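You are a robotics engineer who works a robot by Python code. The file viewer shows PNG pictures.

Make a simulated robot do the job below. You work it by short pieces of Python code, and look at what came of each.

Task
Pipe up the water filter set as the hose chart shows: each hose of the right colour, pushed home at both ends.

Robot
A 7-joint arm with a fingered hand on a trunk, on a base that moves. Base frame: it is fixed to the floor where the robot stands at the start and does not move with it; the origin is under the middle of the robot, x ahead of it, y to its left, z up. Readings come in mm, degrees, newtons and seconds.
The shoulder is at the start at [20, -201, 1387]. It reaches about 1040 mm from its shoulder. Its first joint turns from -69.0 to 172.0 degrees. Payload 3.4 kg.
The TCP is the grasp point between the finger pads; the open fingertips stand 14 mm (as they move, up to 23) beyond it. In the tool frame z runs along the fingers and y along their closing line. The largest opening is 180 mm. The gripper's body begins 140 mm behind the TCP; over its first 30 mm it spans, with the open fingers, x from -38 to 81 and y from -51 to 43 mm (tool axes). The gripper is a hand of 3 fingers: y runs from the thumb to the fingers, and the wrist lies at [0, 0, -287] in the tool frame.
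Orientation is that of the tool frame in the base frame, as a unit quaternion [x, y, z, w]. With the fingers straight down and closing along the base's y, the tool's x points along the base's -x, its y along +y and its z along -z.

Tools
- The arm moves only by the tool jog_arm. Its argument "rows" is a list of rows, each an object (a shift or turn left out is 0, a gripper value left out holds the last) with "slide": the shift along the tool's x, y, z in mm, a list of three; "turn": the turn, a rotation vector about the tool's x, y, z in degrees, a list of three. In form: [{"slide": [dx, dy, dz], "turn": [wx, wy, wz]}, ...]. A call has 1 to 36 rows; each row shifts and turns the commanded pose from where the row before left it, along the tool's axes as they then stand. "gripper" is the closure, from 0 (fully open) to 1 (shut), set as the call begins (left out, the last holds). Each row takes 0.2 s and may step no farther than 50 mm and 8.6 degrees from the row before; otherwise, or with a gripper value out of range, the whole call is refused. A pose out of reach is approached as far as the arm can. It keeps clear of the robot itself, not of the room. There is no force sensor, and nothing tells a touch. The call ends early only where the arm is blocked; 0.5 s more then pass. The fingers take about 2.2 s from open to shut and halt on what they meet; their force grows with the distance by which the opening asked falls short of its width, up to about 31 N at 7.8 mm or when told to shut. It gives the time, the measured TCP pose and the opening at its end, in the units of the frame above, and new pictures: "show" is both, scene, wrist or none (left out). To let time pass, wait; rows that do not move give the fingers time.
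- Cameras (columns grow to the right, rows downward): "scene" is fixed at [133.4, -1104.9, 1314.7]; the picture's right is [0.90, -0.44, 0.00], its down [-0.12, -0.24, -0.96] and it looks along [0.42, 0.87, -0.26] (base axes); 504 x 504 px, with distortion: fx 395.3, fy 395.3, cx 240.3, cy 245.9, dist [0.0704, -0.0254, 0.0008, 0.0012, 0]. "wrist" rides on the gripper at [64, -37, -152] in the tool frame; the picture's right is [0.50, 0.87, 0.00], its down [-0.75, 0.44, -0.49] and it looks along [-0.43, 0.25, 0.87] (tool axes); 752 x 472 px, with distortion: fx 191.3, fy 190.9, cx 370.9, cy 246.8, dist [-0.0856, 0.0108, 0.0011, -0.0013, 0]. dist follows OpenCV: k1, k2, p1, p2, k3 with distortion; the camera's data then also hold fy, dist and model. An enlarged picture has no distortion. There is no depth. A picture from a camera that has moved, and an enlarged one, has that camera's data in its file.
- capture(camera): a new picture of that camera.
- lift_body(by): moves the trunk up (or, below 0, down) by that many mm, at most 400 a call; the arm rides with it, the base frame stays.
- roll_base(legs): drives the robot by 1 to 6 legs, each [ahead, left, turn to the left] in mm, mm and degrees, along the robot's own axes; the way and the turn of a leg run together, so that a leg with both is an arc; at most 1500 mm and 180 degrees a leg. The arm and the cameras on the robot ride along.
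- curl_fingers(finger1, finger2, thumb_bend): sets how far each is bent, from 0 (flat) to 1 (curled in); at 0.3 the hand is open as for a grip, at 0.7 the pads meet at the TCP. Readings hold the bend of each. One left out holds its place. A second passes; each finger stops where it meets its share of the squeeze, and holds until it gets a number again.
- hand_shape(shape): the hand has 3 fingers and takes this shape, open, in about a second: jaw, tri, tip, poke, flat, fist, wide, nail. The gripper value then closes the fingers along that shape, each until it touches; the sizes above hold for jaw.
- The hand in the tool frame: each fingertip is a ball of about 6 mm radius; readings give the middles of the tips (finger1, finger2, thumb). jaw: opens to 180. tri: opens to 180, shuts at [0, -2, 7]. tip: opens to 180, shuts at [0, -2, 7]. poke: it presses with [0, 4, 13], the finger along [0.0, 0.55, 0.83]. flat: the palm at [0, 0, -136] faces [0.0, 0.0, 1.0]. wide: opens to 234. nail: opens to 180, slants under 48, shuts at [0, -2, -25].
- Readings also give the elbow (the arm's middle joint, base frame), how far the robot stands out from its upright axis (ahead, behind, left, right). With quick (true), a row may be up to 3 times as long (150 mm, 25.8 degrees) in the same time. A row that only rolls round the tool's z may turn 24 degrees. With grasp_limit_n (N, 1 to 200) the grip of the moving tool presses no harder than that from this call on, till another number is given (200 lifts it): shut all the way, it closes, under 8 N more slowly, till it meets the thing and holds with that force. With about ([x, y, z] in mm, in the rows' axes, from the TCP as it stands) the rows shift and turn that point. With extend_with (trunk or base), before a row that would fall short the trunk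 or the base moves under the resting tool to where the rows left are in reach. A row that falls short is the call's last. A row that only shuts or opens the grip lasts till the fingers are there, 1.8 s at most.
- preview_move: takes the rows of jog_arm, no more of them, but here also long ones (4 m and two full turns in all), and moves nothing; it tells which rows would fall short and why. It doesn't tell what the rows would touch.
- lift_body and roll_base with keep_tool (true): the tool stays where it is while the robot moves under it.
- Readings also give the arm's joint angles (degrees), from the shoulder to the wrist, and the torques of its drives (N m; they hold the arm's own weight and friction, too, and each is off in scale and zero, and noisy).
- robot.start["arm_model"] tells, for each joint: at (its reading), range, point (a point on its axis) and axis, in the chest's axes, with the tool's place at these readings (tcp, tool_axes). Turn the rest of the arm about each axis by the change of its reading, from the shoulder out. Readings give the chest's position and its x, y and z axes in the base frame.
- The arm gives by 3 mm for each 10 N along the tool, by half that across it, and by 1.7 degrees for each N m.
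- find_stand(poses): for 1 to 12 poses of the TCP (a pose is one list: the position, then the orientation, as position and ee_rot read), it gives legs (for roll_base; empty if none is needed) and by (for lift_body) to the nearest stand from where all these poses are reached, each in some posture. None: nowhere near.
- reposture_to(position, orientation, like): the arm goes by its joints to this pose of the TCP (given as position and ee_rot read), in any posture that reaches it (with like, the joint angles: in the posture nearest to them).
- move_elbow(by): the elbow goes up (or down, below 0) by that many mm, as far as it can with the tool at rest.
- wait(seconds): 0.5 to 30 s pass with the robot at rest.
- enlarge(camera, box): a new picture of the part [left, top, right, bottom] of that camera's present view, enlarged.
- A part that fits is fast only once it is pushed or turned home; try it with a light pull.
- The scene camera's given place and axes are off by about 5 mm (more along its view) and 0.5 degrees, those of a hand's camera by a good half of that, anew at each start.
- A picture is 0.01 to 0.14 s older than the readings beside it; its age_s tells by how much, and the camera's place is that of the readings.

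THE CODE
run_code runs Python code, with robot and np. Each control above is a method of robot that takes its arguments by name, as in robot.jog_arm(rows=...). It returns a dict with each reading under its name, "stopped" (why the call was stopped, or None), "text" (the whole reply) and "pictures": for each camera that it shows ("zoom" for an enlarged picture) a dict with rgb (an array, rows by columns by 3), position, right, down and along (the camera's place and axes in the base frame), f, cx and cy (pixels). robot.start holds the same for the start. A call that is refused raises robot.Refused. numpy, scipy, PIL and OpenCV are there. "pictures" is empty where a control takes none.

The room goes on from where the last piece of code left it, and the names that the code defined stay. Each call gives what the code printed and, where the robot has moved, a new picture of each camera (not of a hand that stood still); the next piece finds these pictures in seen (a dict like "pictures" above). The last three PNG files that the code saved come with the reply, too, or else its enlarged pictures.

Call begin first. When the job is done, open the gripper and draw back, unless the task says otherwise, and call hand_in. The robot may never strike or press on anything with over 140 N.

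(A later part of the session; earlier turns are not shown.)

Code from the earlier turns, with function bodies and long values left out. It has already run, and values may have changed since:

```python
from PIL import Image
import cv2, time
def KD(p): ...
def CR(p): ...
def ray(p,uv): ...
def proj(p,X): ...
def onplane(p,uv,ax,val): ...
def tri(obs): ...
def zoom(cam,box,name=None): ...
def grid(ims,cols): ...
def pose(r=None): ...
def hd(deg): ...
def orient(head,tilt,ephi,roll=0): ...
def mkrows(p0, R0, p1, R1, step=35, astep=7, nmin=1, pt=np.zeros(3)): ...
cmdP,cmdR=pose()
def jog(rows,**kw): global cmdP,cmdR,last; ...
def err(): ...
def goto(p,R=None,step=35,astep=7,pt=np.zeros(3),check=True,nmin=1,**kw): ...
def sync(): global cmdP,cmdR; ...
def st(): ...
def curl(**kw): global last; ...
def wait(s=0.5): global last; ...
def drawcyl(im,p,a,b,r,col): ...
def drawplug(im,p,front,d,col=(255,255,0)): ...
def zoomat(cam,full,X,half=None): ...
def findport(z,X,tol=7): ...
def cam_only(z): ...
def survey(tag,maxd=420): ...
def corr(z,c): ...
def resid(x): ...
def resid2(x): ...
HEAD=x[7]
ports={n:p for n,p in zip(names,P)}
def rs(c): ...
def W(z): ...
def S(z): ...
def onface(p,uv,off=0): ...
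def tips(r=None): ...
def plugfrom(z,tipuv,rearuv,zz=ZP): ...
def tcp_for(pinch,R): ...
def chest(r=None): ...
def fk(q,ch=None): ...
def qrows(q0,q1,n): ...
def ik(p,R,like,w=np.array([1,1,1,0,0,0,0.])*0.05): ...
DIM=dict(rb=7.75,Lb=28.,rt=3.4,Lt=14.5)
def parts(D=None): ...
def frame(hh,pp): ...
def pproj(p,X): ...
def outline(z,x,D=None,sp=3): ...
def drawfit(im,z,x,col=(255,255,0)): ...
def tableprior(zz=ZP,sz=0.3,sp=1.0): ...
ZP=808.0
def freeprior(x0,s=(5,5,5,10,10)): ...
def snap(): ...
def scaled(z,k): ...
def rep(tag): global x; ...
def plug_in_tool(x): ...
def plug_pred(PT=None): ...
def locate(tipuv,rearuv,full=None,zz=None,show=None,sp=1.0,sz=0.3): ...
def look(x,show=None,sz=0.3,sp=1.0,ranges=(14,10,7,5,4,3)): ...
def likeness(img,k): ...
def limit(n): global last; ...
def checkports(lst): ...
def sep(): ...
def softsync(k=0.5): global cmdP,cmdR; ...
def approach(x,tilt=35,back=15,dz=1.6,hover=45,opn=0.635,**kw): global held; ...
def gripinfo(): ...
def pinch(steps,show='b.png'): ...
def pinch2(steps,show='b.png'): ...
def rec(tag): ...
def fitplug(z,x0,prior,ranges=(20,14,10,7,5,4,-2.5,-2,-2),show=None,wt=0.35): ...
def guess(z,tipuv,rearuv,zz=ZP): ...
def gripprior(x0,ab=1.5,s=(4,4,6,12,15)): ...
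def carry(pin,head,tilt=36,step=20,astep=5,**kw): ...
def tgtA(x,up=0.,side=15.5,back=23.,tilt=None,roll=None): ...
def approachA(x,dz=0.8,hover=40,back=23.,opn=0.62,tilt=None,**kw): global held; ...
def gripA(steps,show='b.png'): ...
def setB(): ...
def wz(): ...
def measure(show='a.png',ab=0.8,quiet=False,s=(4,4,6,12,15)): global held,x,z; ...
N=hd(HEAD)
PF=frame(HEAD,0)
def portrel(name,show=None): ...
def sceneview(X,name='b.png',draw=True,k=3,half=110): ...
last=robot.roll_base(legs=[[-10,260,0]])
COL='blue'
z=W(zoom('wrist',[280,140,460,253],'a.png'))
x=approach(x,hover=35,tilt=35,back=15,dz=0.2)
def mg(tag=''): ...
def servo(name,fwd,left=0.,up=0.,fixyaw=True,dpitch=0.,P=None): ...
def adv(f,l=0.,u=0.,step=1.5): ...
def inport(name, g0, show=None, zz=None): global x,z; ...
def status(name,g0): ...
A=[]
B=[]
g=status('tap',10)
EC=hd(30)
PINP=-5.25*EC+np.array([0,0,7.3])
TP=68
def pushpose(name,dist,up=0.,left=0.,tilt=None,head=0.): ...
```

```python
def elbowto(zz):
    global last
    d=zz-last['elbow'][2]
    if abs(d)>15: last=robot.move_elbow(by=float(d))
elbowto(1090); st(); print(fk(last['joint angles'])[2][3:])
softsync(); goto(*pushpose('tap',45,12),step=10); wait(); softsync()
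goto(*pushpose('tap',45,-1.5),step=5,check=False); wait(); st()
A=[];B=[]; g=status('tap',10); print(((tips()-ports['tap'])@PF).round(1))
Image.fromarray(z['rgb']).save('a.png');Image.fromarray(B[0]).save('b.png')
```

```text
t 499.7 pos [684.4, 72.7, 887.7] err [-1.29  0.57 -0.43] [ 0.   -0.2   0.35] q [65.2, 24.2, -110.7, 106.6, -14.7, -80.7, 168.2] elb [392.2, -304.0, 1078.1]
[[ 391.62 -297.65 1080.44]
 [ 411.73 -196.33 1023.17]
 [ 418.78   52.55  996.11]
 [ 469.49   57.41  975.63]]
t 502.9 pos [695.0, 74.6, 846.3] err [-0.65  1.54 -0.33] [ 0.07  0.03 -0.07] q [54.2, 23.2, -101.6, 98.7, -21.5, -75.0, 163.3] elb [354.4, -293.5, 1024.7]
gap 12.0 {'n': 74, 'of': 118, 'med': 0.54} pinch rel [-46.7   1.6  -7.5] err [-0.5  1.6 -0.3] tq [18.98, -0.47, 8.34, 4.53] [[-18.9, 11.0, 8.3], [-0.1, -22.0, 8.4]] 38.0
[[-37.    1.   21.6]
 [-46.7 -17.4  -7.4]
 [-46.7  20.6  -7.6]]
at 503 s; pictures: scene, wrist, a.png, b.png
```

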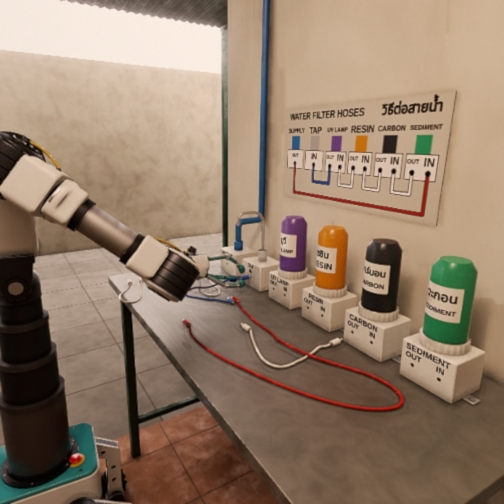

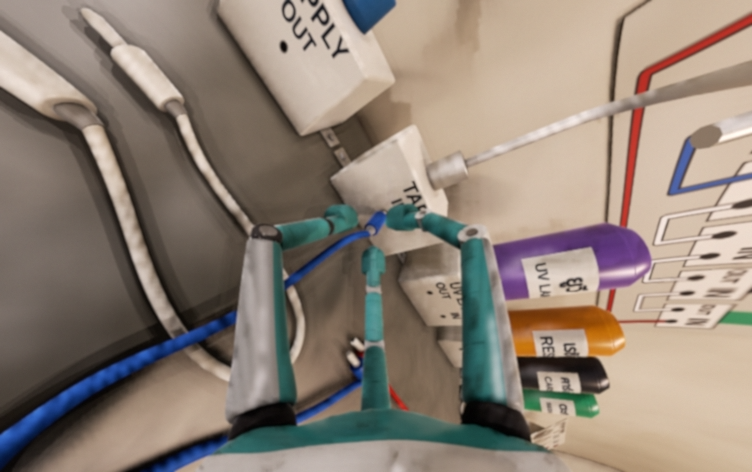

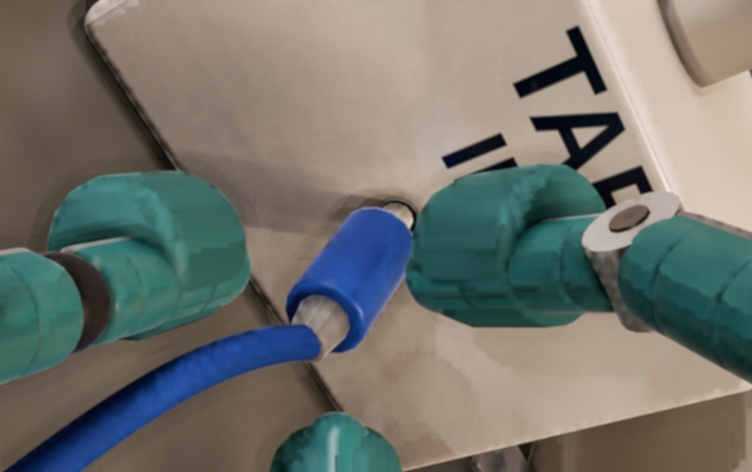

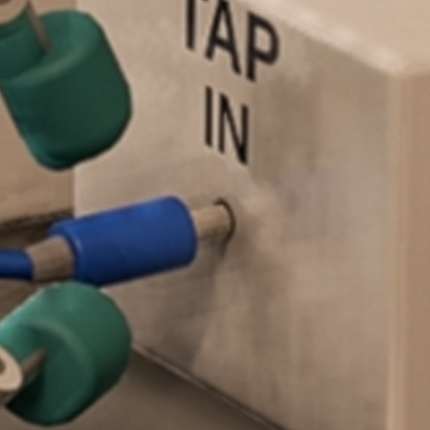

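```python
def status(name,g0):
    g,info=inport(name,g0); T=((tips()-ports[name])@PF).round(1)
    print('gap %.1f'%g,info['n'],info['med'],'tips',T.tolist(),'err',(err()[0]@PF).round(1),'tq',last['joint torques'][:4])
    A.append(z['rgb'][46:426,160:590]); B.append(cv2.resize(sceneview(ports[name],None,False,half=72),(430,430))); return g
A=[];B=[]
adv(0,-1.0,-1.0)
curl(finger1=0.658,finger2=0.678,thumb_bend=0.678); wait(); g=status('tap',10)
for i in range(3):
    adv(3); g=status('tap',g-1)
Image.fromarray(grid(A,2)).save('a.png');Image.fromarray(grid(B,2)).save('b.png')
```

```text
gap 10.2 59 0.73 tips [[-37.0, -0.4, 18.3], [-45.4, -10.9, -4.9], [-45.5, 11.8, -5.1]] err [-0.3  0.8 -0.6] tq [18.99, -0.71, 8.45, 4.74]
gap 10.5 60 0.31 tips [[-33.1, -1.0, 18.4], [-41.5, -11.6, -4.8], [-40.7, 10.2, -4.5]] err [ 0.6  0.1 -0.5] tq [18.89, -1.02, 8.16, 5.1]
gap 12.2 58 0.43 tips [[-31.6, -0.9, 19.2], [-40.2, -12.8, -3.4], [-39.2, 10.4, -3.7]] err [-0.9  0.3  0.3] tq [17.93, -1.22, 7.88, 5.39]
gap 10.2 60 0.41 tips [[-29.9, -0.4, 18.6], [-37.9, -12.3, -3.7], [-39.1, 11.1, -3.6]] err [-2.1  0.8 -0.3] tq [19.3, -1.61, 9.08, 5.41]
at 510 s; pictures: scene, wrist, a.png, b.png
```

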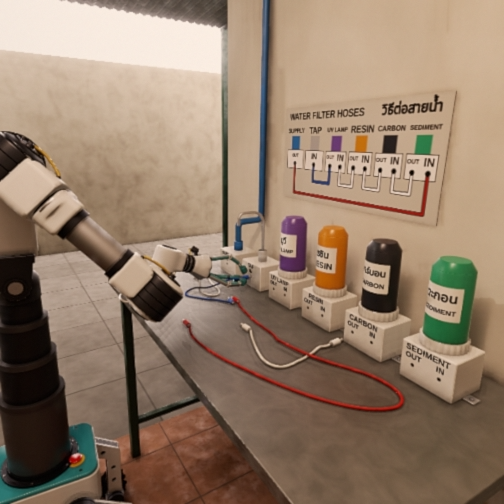

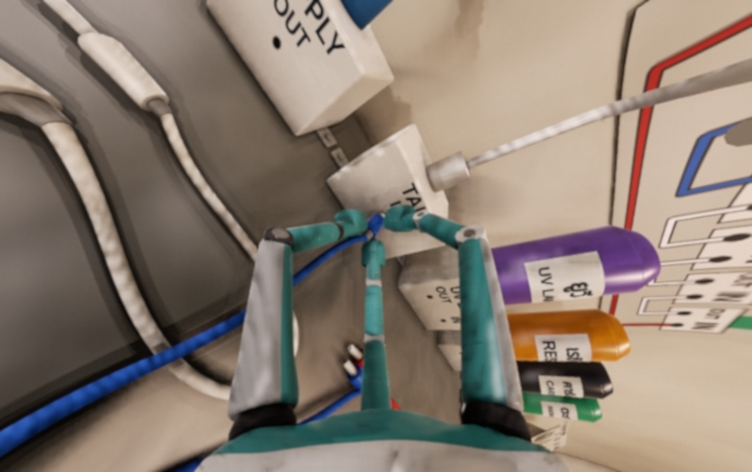

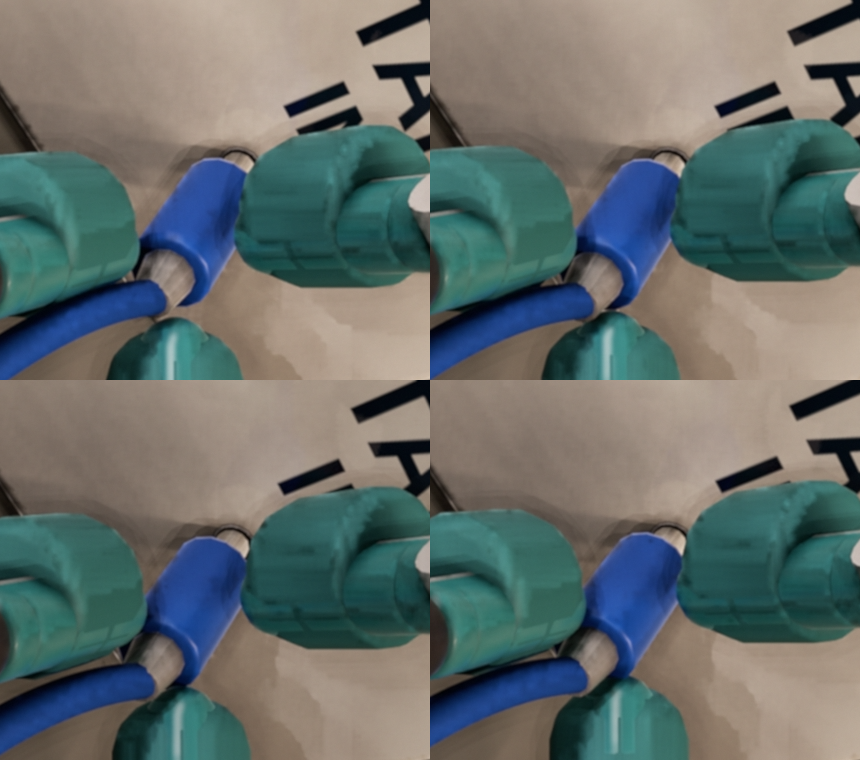

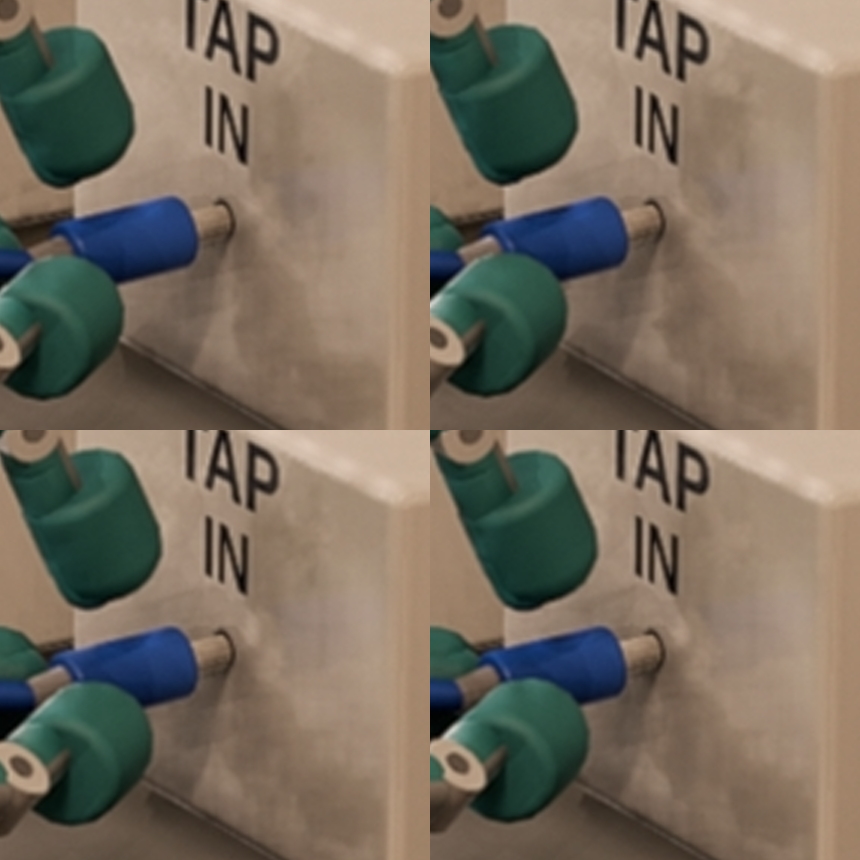

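```python
A=[];B=[]
adv(-5.5,0,-1.0)
curl(finger1=0.675,finger2=0.687,thumb_bend=0.687); wait(); g=status('tap',10)
for i in range(3):
    adv(3); g=status('tap',g-1)
Image.fromarray(grid(A,2)).save('a.png');Image.fromarray(grid(B,2)).save('b.png')
```

```text
gap 10.7 35 0.62 tips [[-35.3, 0.5, 15.0], [-41.2, -8.4, -3.5], [-41.2, 10.9, -4.7]] err [-0.2  1.3  0.5] tq [18.15, -1.88, 8.15, 5.45]
gap 10.8 35 0.66 tips [[-32.2, -0.7, 15.6], [-39.7, -13.3, 0.2], [-39.7, 7.2, -1.1]] err [-0.2  0.1  1.1] tq [19.64, -0.28, 8.97, 5.35]
gap 8.7 71 0.53 tips [[-31.1, 0.2, 14.6], [-37.4, -12.0, -2.7], [-36.8, 11.7, -4.7]] err [-2.   1.   0.1] tq [19.16, -0.75, 8.48, 4.95]
gap 6.3 42 0.26 tips [[-28.2, -0.6, 14.3], [-34.3, -9.9, -6.3], [-36.1, 11.4, -4.8]] err [-2.2  0.8 -0.5] tq [19.77, -0.84, 9.05, 5.2]
at 519 s; pictures: scene, wrist, a.png, b.png
```

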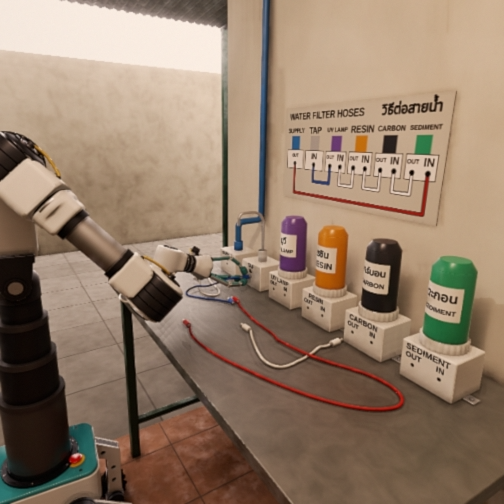

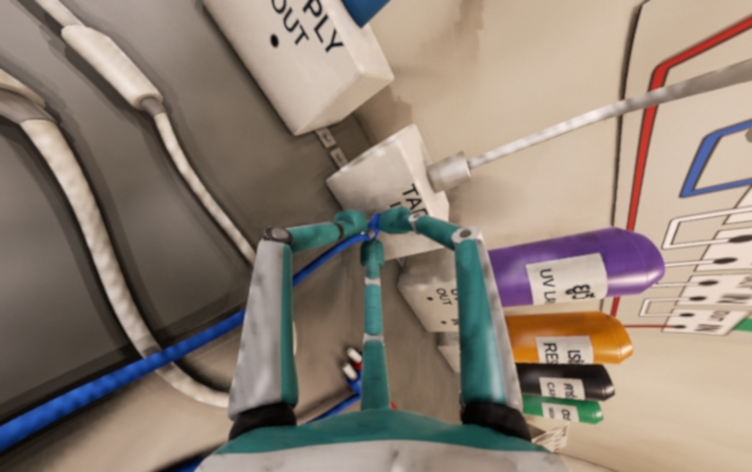

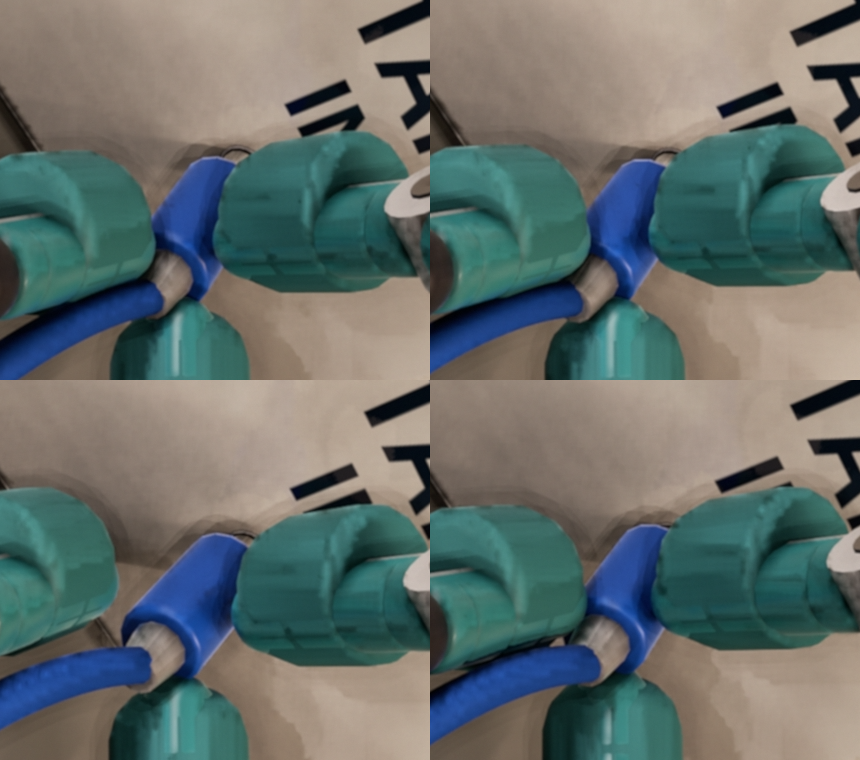

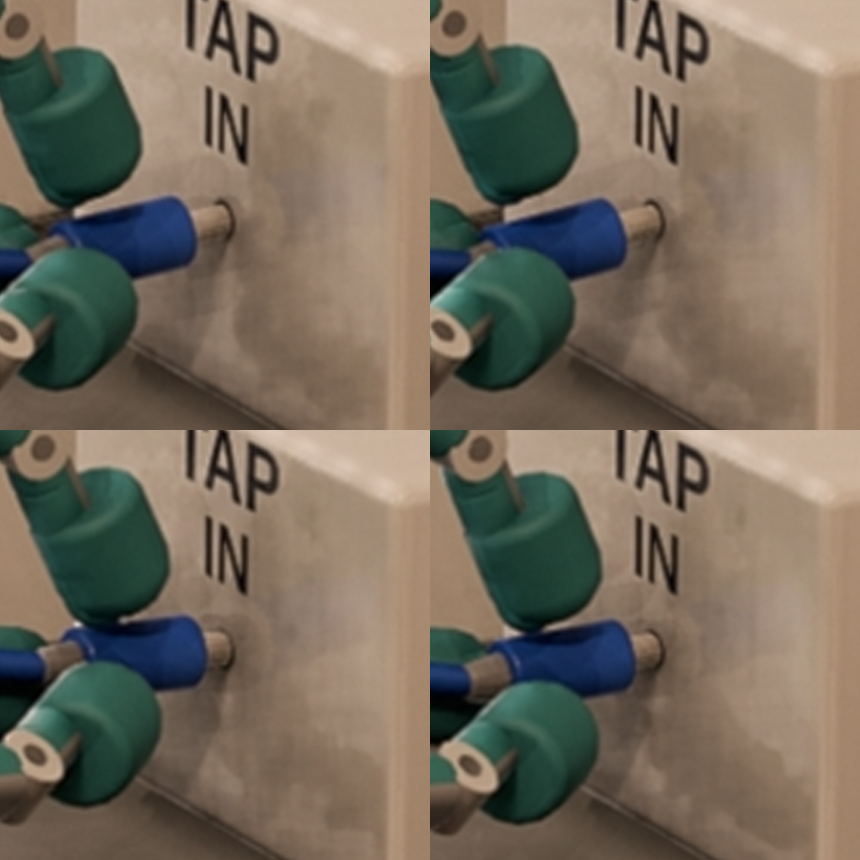

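```python
A=[];B=[]
curl(finger1=0.635,finger2=0.635,thumb_bend=0.635); wait(); softsync(); g=status('tap',7)
CEN=np.array([0,0,7.3])
def chuckpose(name,dist,up=0.,left=0.,tilt=None,head=0.):
    R=orient(HEAD+head,tilt or TP,30); return ports[name]+PF@np.array([-dist,left,up])-R.apply(CEN),R
goto(*chuckpose('tap',7+26-7,-0.5),check=False,step=3); wait()
last=robot.jog_arm(rows=[{}],gripper=0.8); print(last['fingertips'])
last=robot.jog_arm(rows=[{}],gripper=1.0,grasp_limit_n=14); wait(1.0); g=status('tap',7)
for i in range(2):
    adv(3); g=status('tap',g-2)
Image.fromarray(grid(A,2)).save('a.png');Image.fromarray(grid(B,2)).save('b.png')
```

```text
gap 8.9 107 0.36 tips [[-24.0, 0.3, 22.2], [-35.7, -18.3, -8.5], [-35.8, 19.0, -9.1]] err [-0.4  0.5  0. ] tq [18.09, -1.4, 7.81, 5.65]
[[20.4, 12.1, 6.5], [-21.2, 12.1, 6.9], [0.1, -24.0, 7.2]]
gap 7.3 39 0.15 tips [[-21.2, -0.7, 10.4], [-27.5, -11.7, -3.8], [-28.4, 9.1, -3.3]] err [ 1.3 -0.5  1. ] tq [16.18, -2.31, 6.35, 5.8]
gap 7.2 36 0.28 tips [[-21.9, 0.7, 9.6], [-26.9, -9.8, -6.3], [-28.0, 10.8, -4.1]] err [-1.3  1.2  0.2] tq [18.54, -1.56, 7.8, 5.07]
gap 6.7 36 0.21 tips [[-20.1, -0.0, 9.4], [-25.0, -9.2, -6.5], [-26.1, 10.0, -4.3]] err [-2.5  0.4  0. ] tq [19.05, -1.63, 8.46, 4.11]
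at 528 s; pictures: scene, wrist, a.png, b.png
```

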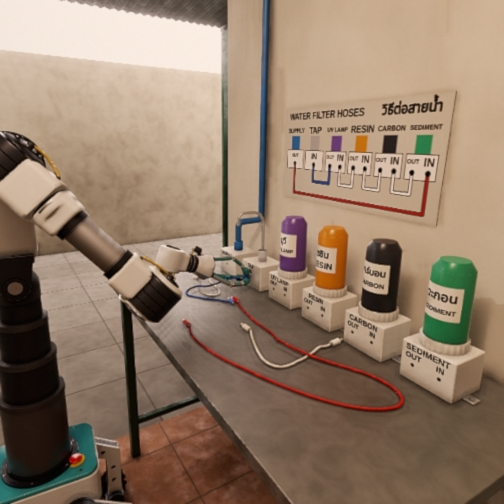

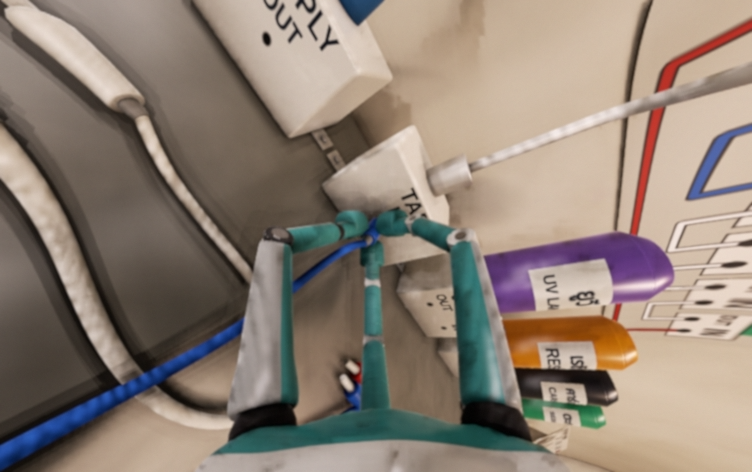

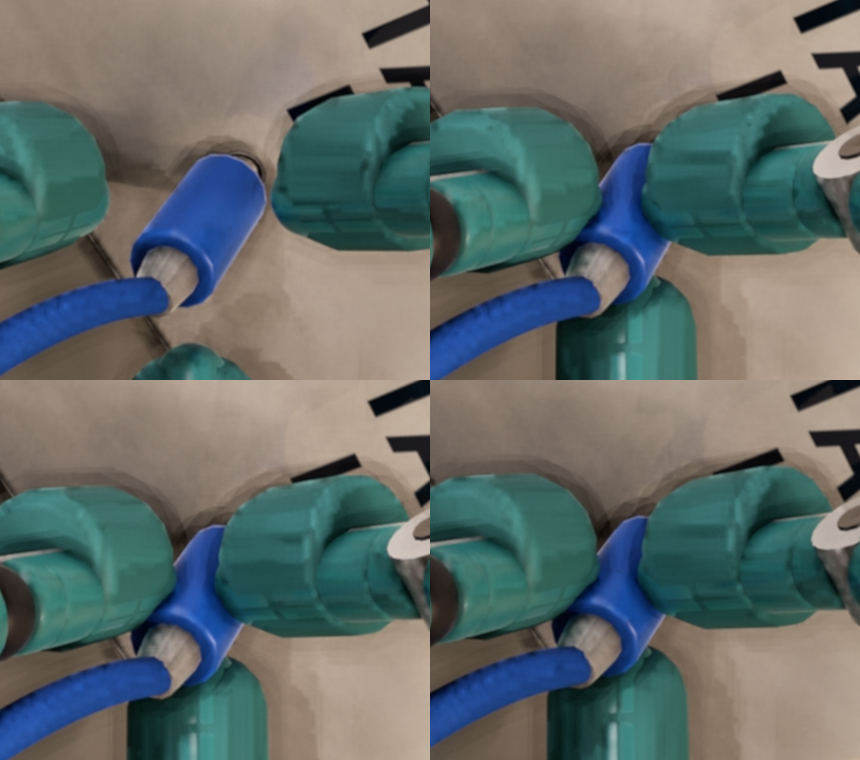

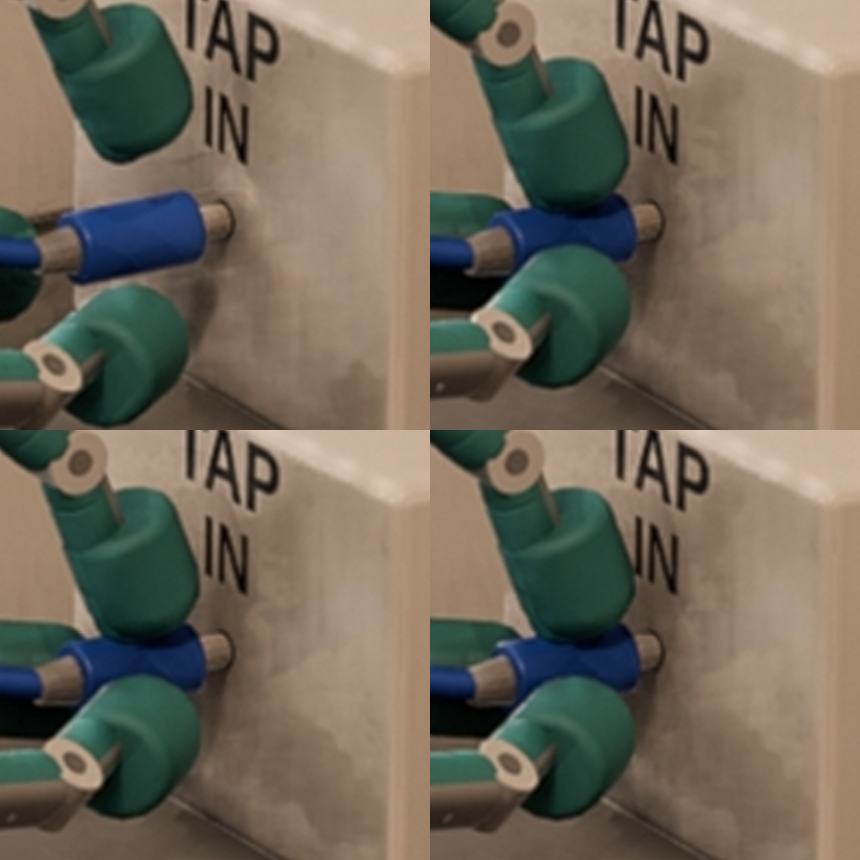

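```python
A=[];B=[]
last=robot.jog_arm(rows=[{}],gripper=1.0,grasp_limit_n=25); wait(0.5)
for i in range(4):
    adv(2.5); g=status('tap',g-1.5)
    if err()[0]@N<-10: break
Image.fromarray(grid(A,2)).save('a.png');Image.fromarray(grid(B,2)).save('b.png')
```

```text
gap 5.0 30 0.16 tips [[-20.0, -0.8, 10.5], [-24.7, -10.5, -4.5], [-25.1, 8.2, -3.3]] err [-4.8 -0.4  1.1] tq [19.62, -1.41, 8.74, 3.68]
gap 2.8 30 0.46 tips [[-18.0, -0.6, 12.1], [-22.8, -10.3, -2.9], [-23.2, 8.4, -1.7]] err [-5.4 -0.2  2.7] tq [21.16, -2.2, 9.58, 3.18]
gap 3.8 30 0.19 tips [[-16.3, -1.3, 9.2], [-22.9, -11.4, -4.6], [-22.0, 8.6, -2.6]] err [-6.8  0.   1.8] tq [22.43, -2.52, 10.29, 2.63]
gap -0.1 30 0.33 tips [[-12.8, 0.7, 10.0], [-18.5, -11.2, -5.5], [-17.7, 8.8, -3.6]] err [-4.9  0.2  0.8] tq [20.27, -1.21, 9.04, 3.02]
at 534 s; pictures: scene, wrist, a.png, b.png
```

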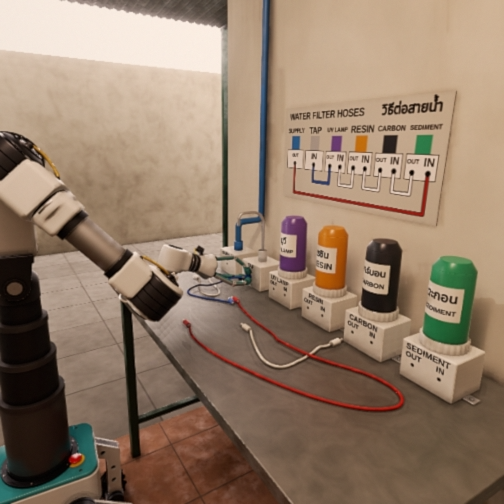

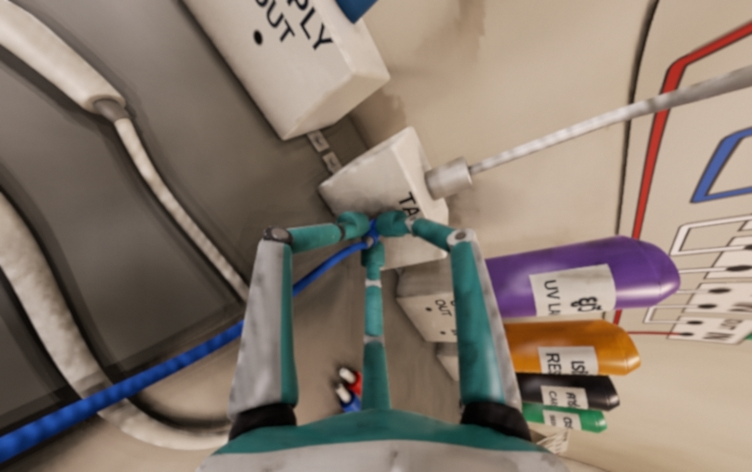

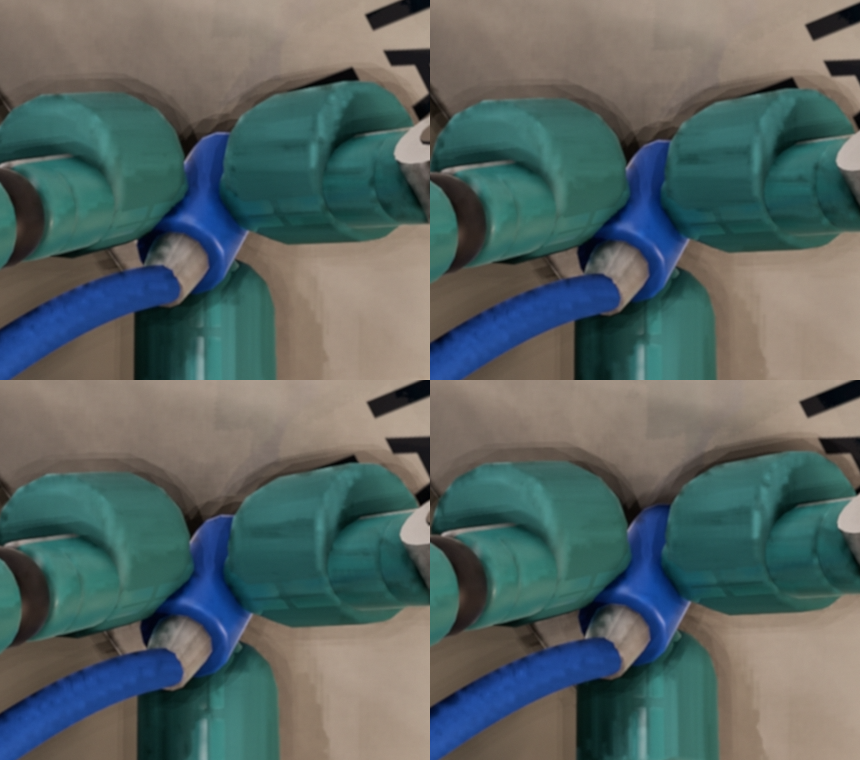

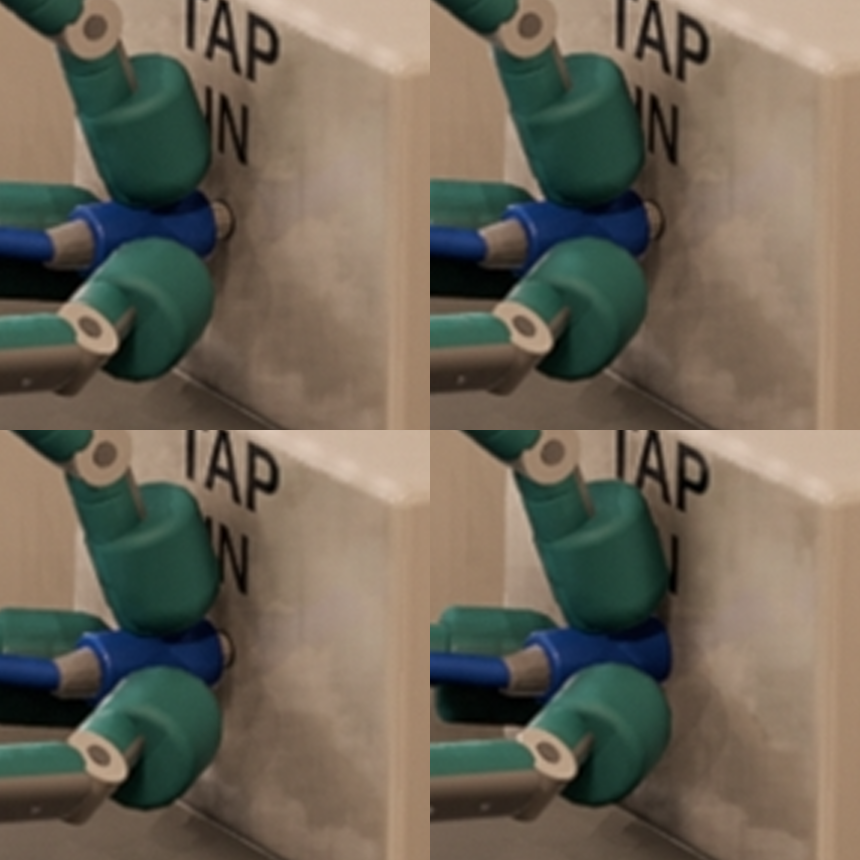

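```python
A=[];B=[]
adv(2.5); g=status('tap',0)
adv(-10,step=2.5); g=status('tap',0)
adv(2); last=robot.jog_arm(rows=[{}],gripper=0.78); wait(); g=status('tap',0)
adv(-12,0,0,step=4); adv(-5,0,25,step=8); g=status('tap',0)
Image.fromarray(grid(A,2)).save('a.png');Image.fromarray(grid(B,2)).save('b.png')
```

```text
gap -0.1 29 0.35 tips [[-12.7, -0.8, 9.1], [-18.1, -11.1, -5.4], [-18.1, 9.2, -3.3]] err [-7.   0.4  0.9] tq [22.03, -2.42, 10.12, 1.73]
gap 0.1 31 0.5 tips [[-13.0, -1.3, 10.9], [-18.4, -11.1, -5.4], [-19.3, 9.0, -2.4]] err [1.9 0.2 1.8] tq [15.78, -2.53, 5.59, 6.3]
gap 0.1 110 0.23 tips [[-7.7, -1.0, 23.1], [-22.6, -21.4, -12.9], [-21.2, 22.4, -13.0]] err [-1.2  0.6 -0.1] tq [18.35, -0.86, 8.05, 5.63]
gap -1.6 99 0.35 tips [[-22.1, -0.6, 49.0], [-38.2, -22.2, 12.9], [-36.6, 21.6, 12.8]] err [ 0.2 -0.3  0.7] tq [18.43, -0.98, 8.0, 5.62]
at 544 s; pictures: scene, wrist, a.png, b.png
```

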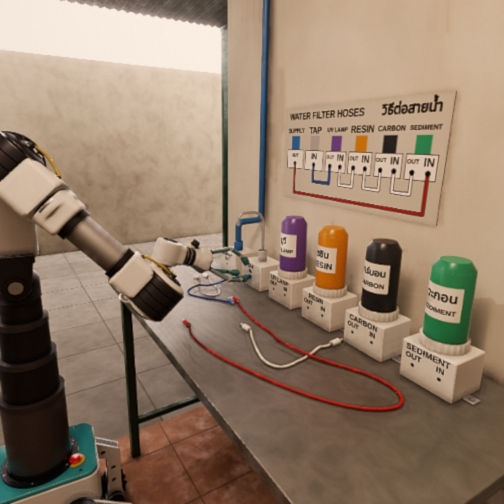

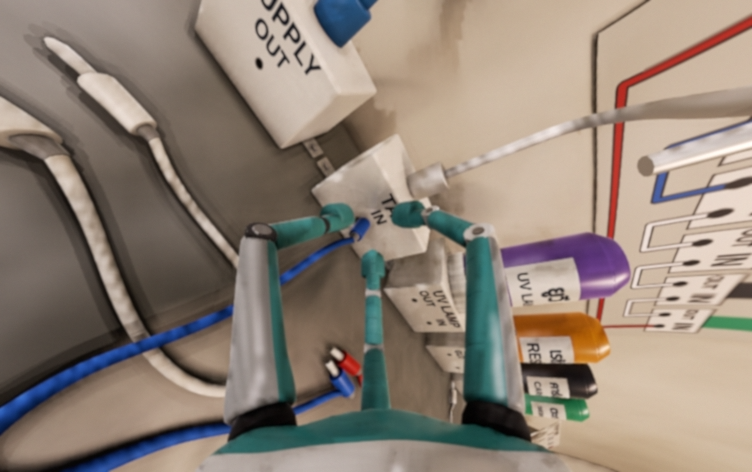

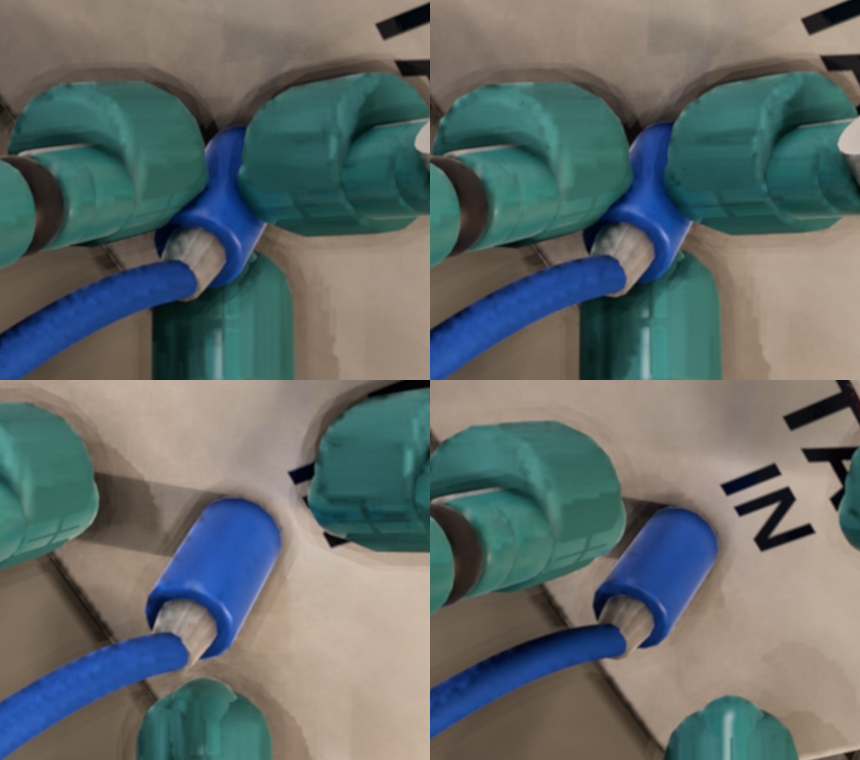

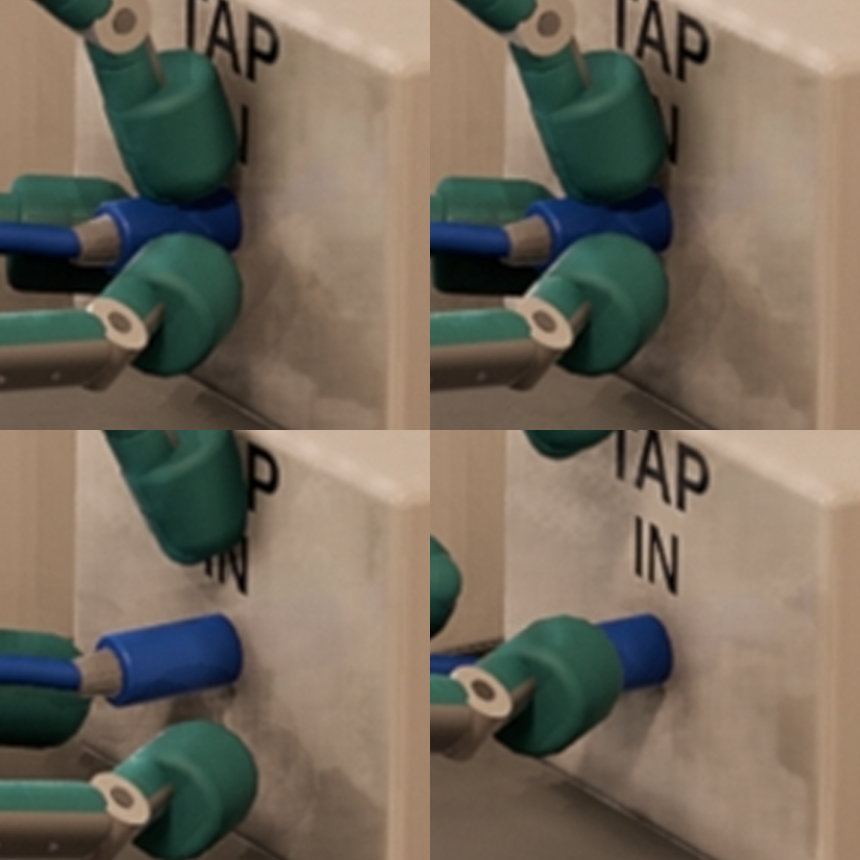

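```python
sync(); goto([630,40,930],orient(HEAD,50,30)); goto([600,-40,930],orient(60,35,30)); setB(); st()
z=W(zoom('wrist',[270,130,470,256],'a.png'))
```

```text
[1.0, 0.63, 0.63]
t 553.1 pos [601.0, -40.7, 929.6] err [ 1.  -0.7 -0.4] [0.02 0.03 0.35] q [65.4, 55.2, -74.5, 125.5, 69.1, -58.7, 68.7] elb [294.8, -470.3, 1149.8]
at 553 s; pictures: scene, wrist, a.png
```

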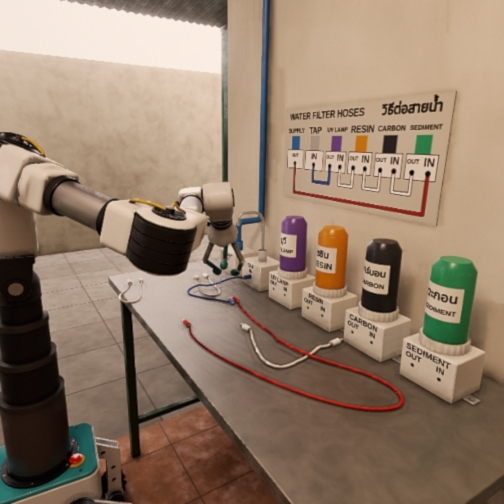

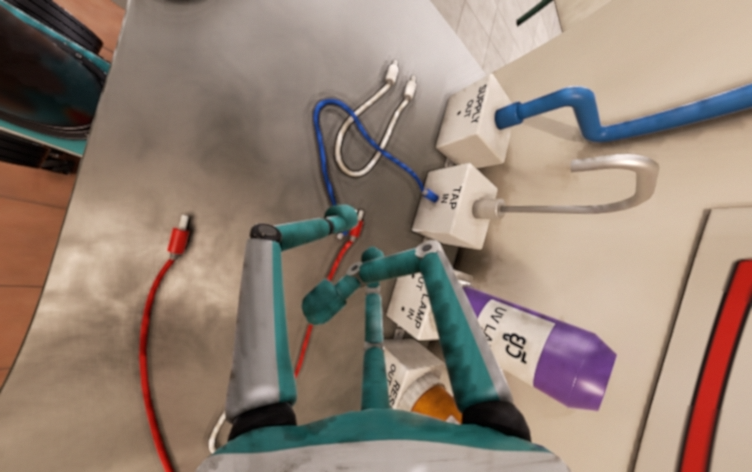

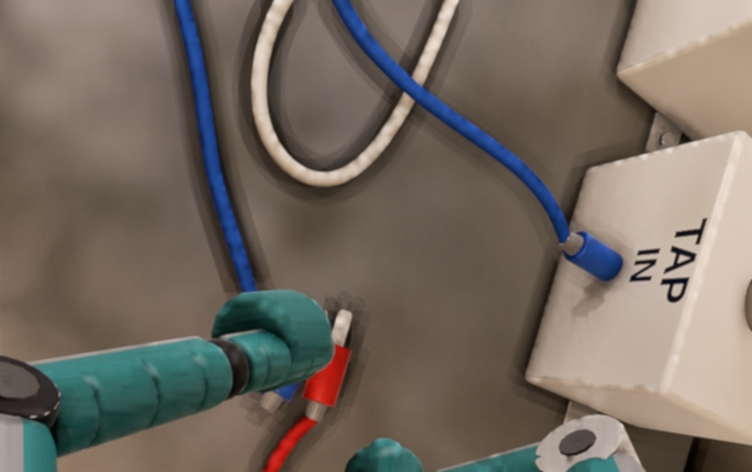

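```python
goto([640,-70,900]); wait()
z=W(zoom('wrist',[270,110,440,217],'a.png')); sceneview(np.array([630,10,808.]),'b.png',False,k=2,half=200);
```

```text
at 554 s; pictures: scene, wrist, a.png, b.png
```

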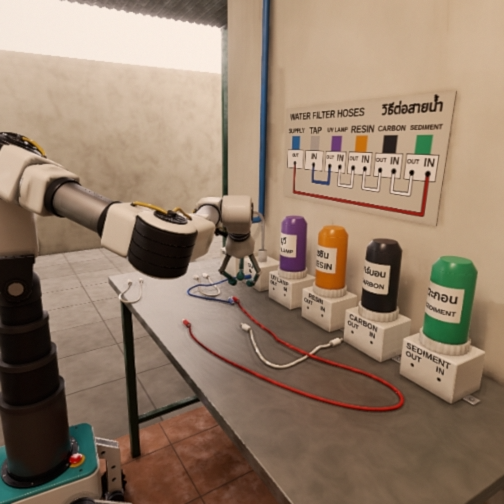

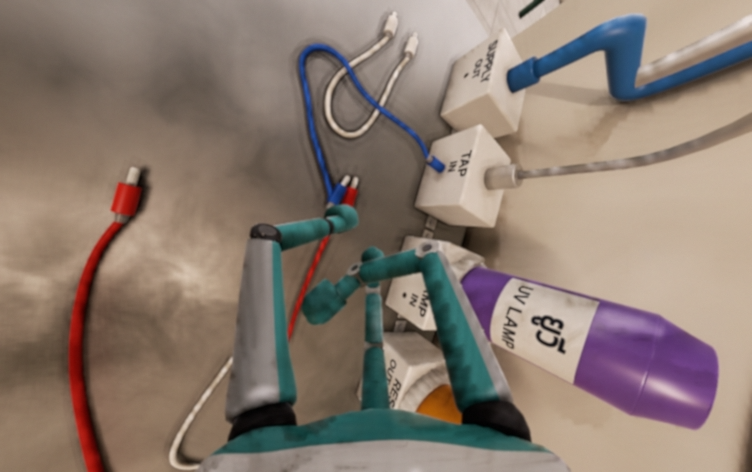

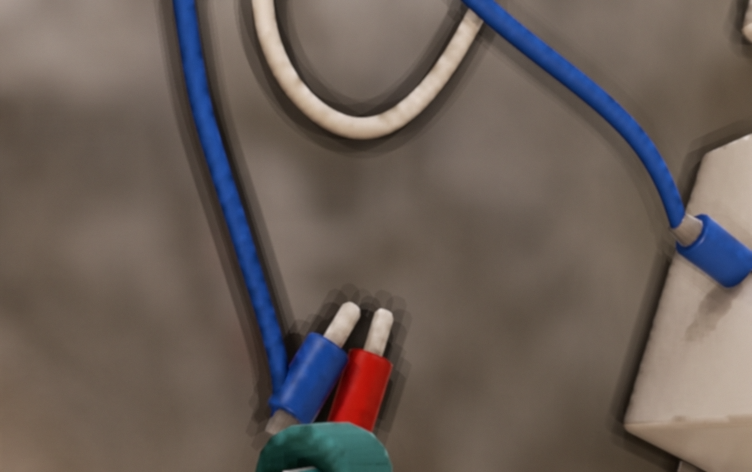

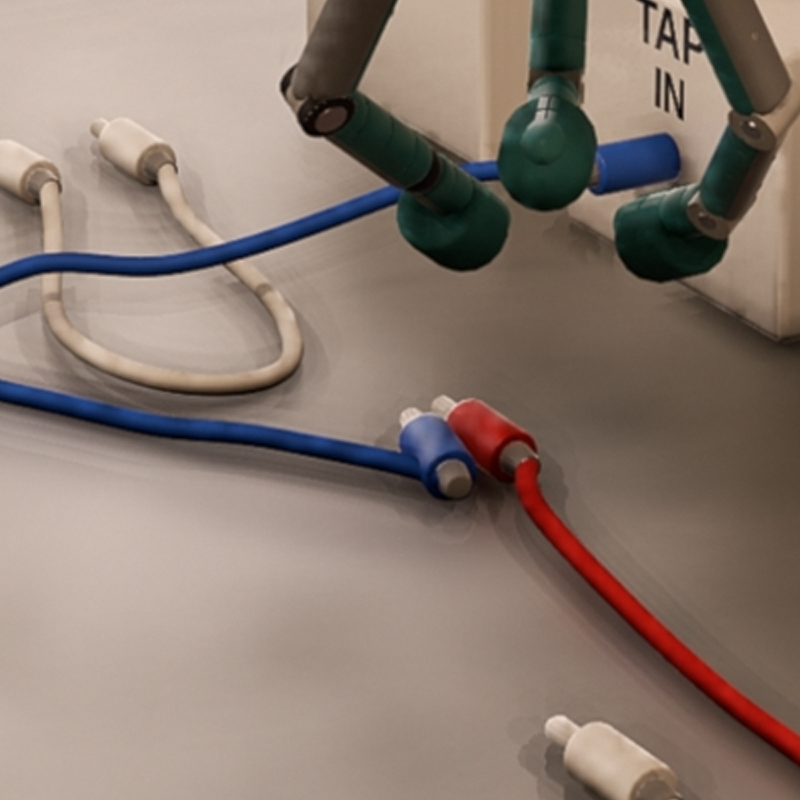

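```python
def fitat(z,tipuv,rearuv,col,zz=ZP,show=None,s=(9,9,1,20,3)):
    global COL
    COL=col; x0=guess(z,tipuv,rearuv,zz); x,info=fitplug(z,x0,freeprior(x0,s),ranges=(10,7,5,4,-2.5,-2),show=show); print(col,x,info); return x
xb=fitat(z,(352,303),(291,411),'blue'); xr=fitat(z,(385,309),(352,428),'red',show='a.png')
print((xb[:3]-xr[:3])@frame(xr[3],0),(xb[:3]-26*hd(xb[3])-xr[:3])@frame(xr[3],0))
```

```text
blue [625.16 -15.28 807.98  81.26   0.25] {'n': 80, 'of': 94, 'med': 0.31}
red [639.36 -11.41 808.09  94.77   0.34] {'n': 83, 'of': 95, 'med': 0.21}
[-2.68 14.47 -0.1 ] [-27.96  20.55  -0.1 ]
at 554 s; pictures: a.png
```

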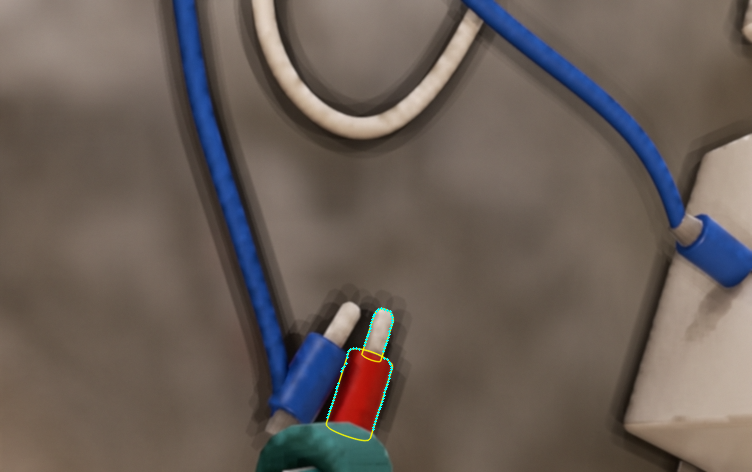

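```python
COL='red'; M=frame(xr[3],0); R1=orient(xr[3],35,30)
def thumb_at(v,zz):
    p=xr[:3]+M@np.array([v[0],v[1],0]); p[2]=zz; return p-R1.apply([0,-21.5,7.3])
sync(); goto(thumb_at((-52,19),850),R1); wait(); softsync(); goto(thumb_at((-52,19),809),step=8,check=False); wait()
Image.fromarray(wz()['rgb']).save('b.png')
goto(thumb_at((-46,-4),809),step=4,check=False); goto(thumb_at((-22,-6),809),step=4,check=False); goto(thumb_at((-18,-14),809),step=4,check=False); goto(thumb_at((-18,-9),809),step=4,check=False)
goto(cmdP+[0,0,25],step=8,check=False); wait()
z=W(zoom('wrist',[300,170,450,264],'a.png'))
```

```text
at 566 s; pictures: scene, wrist, b.png, a.png
```

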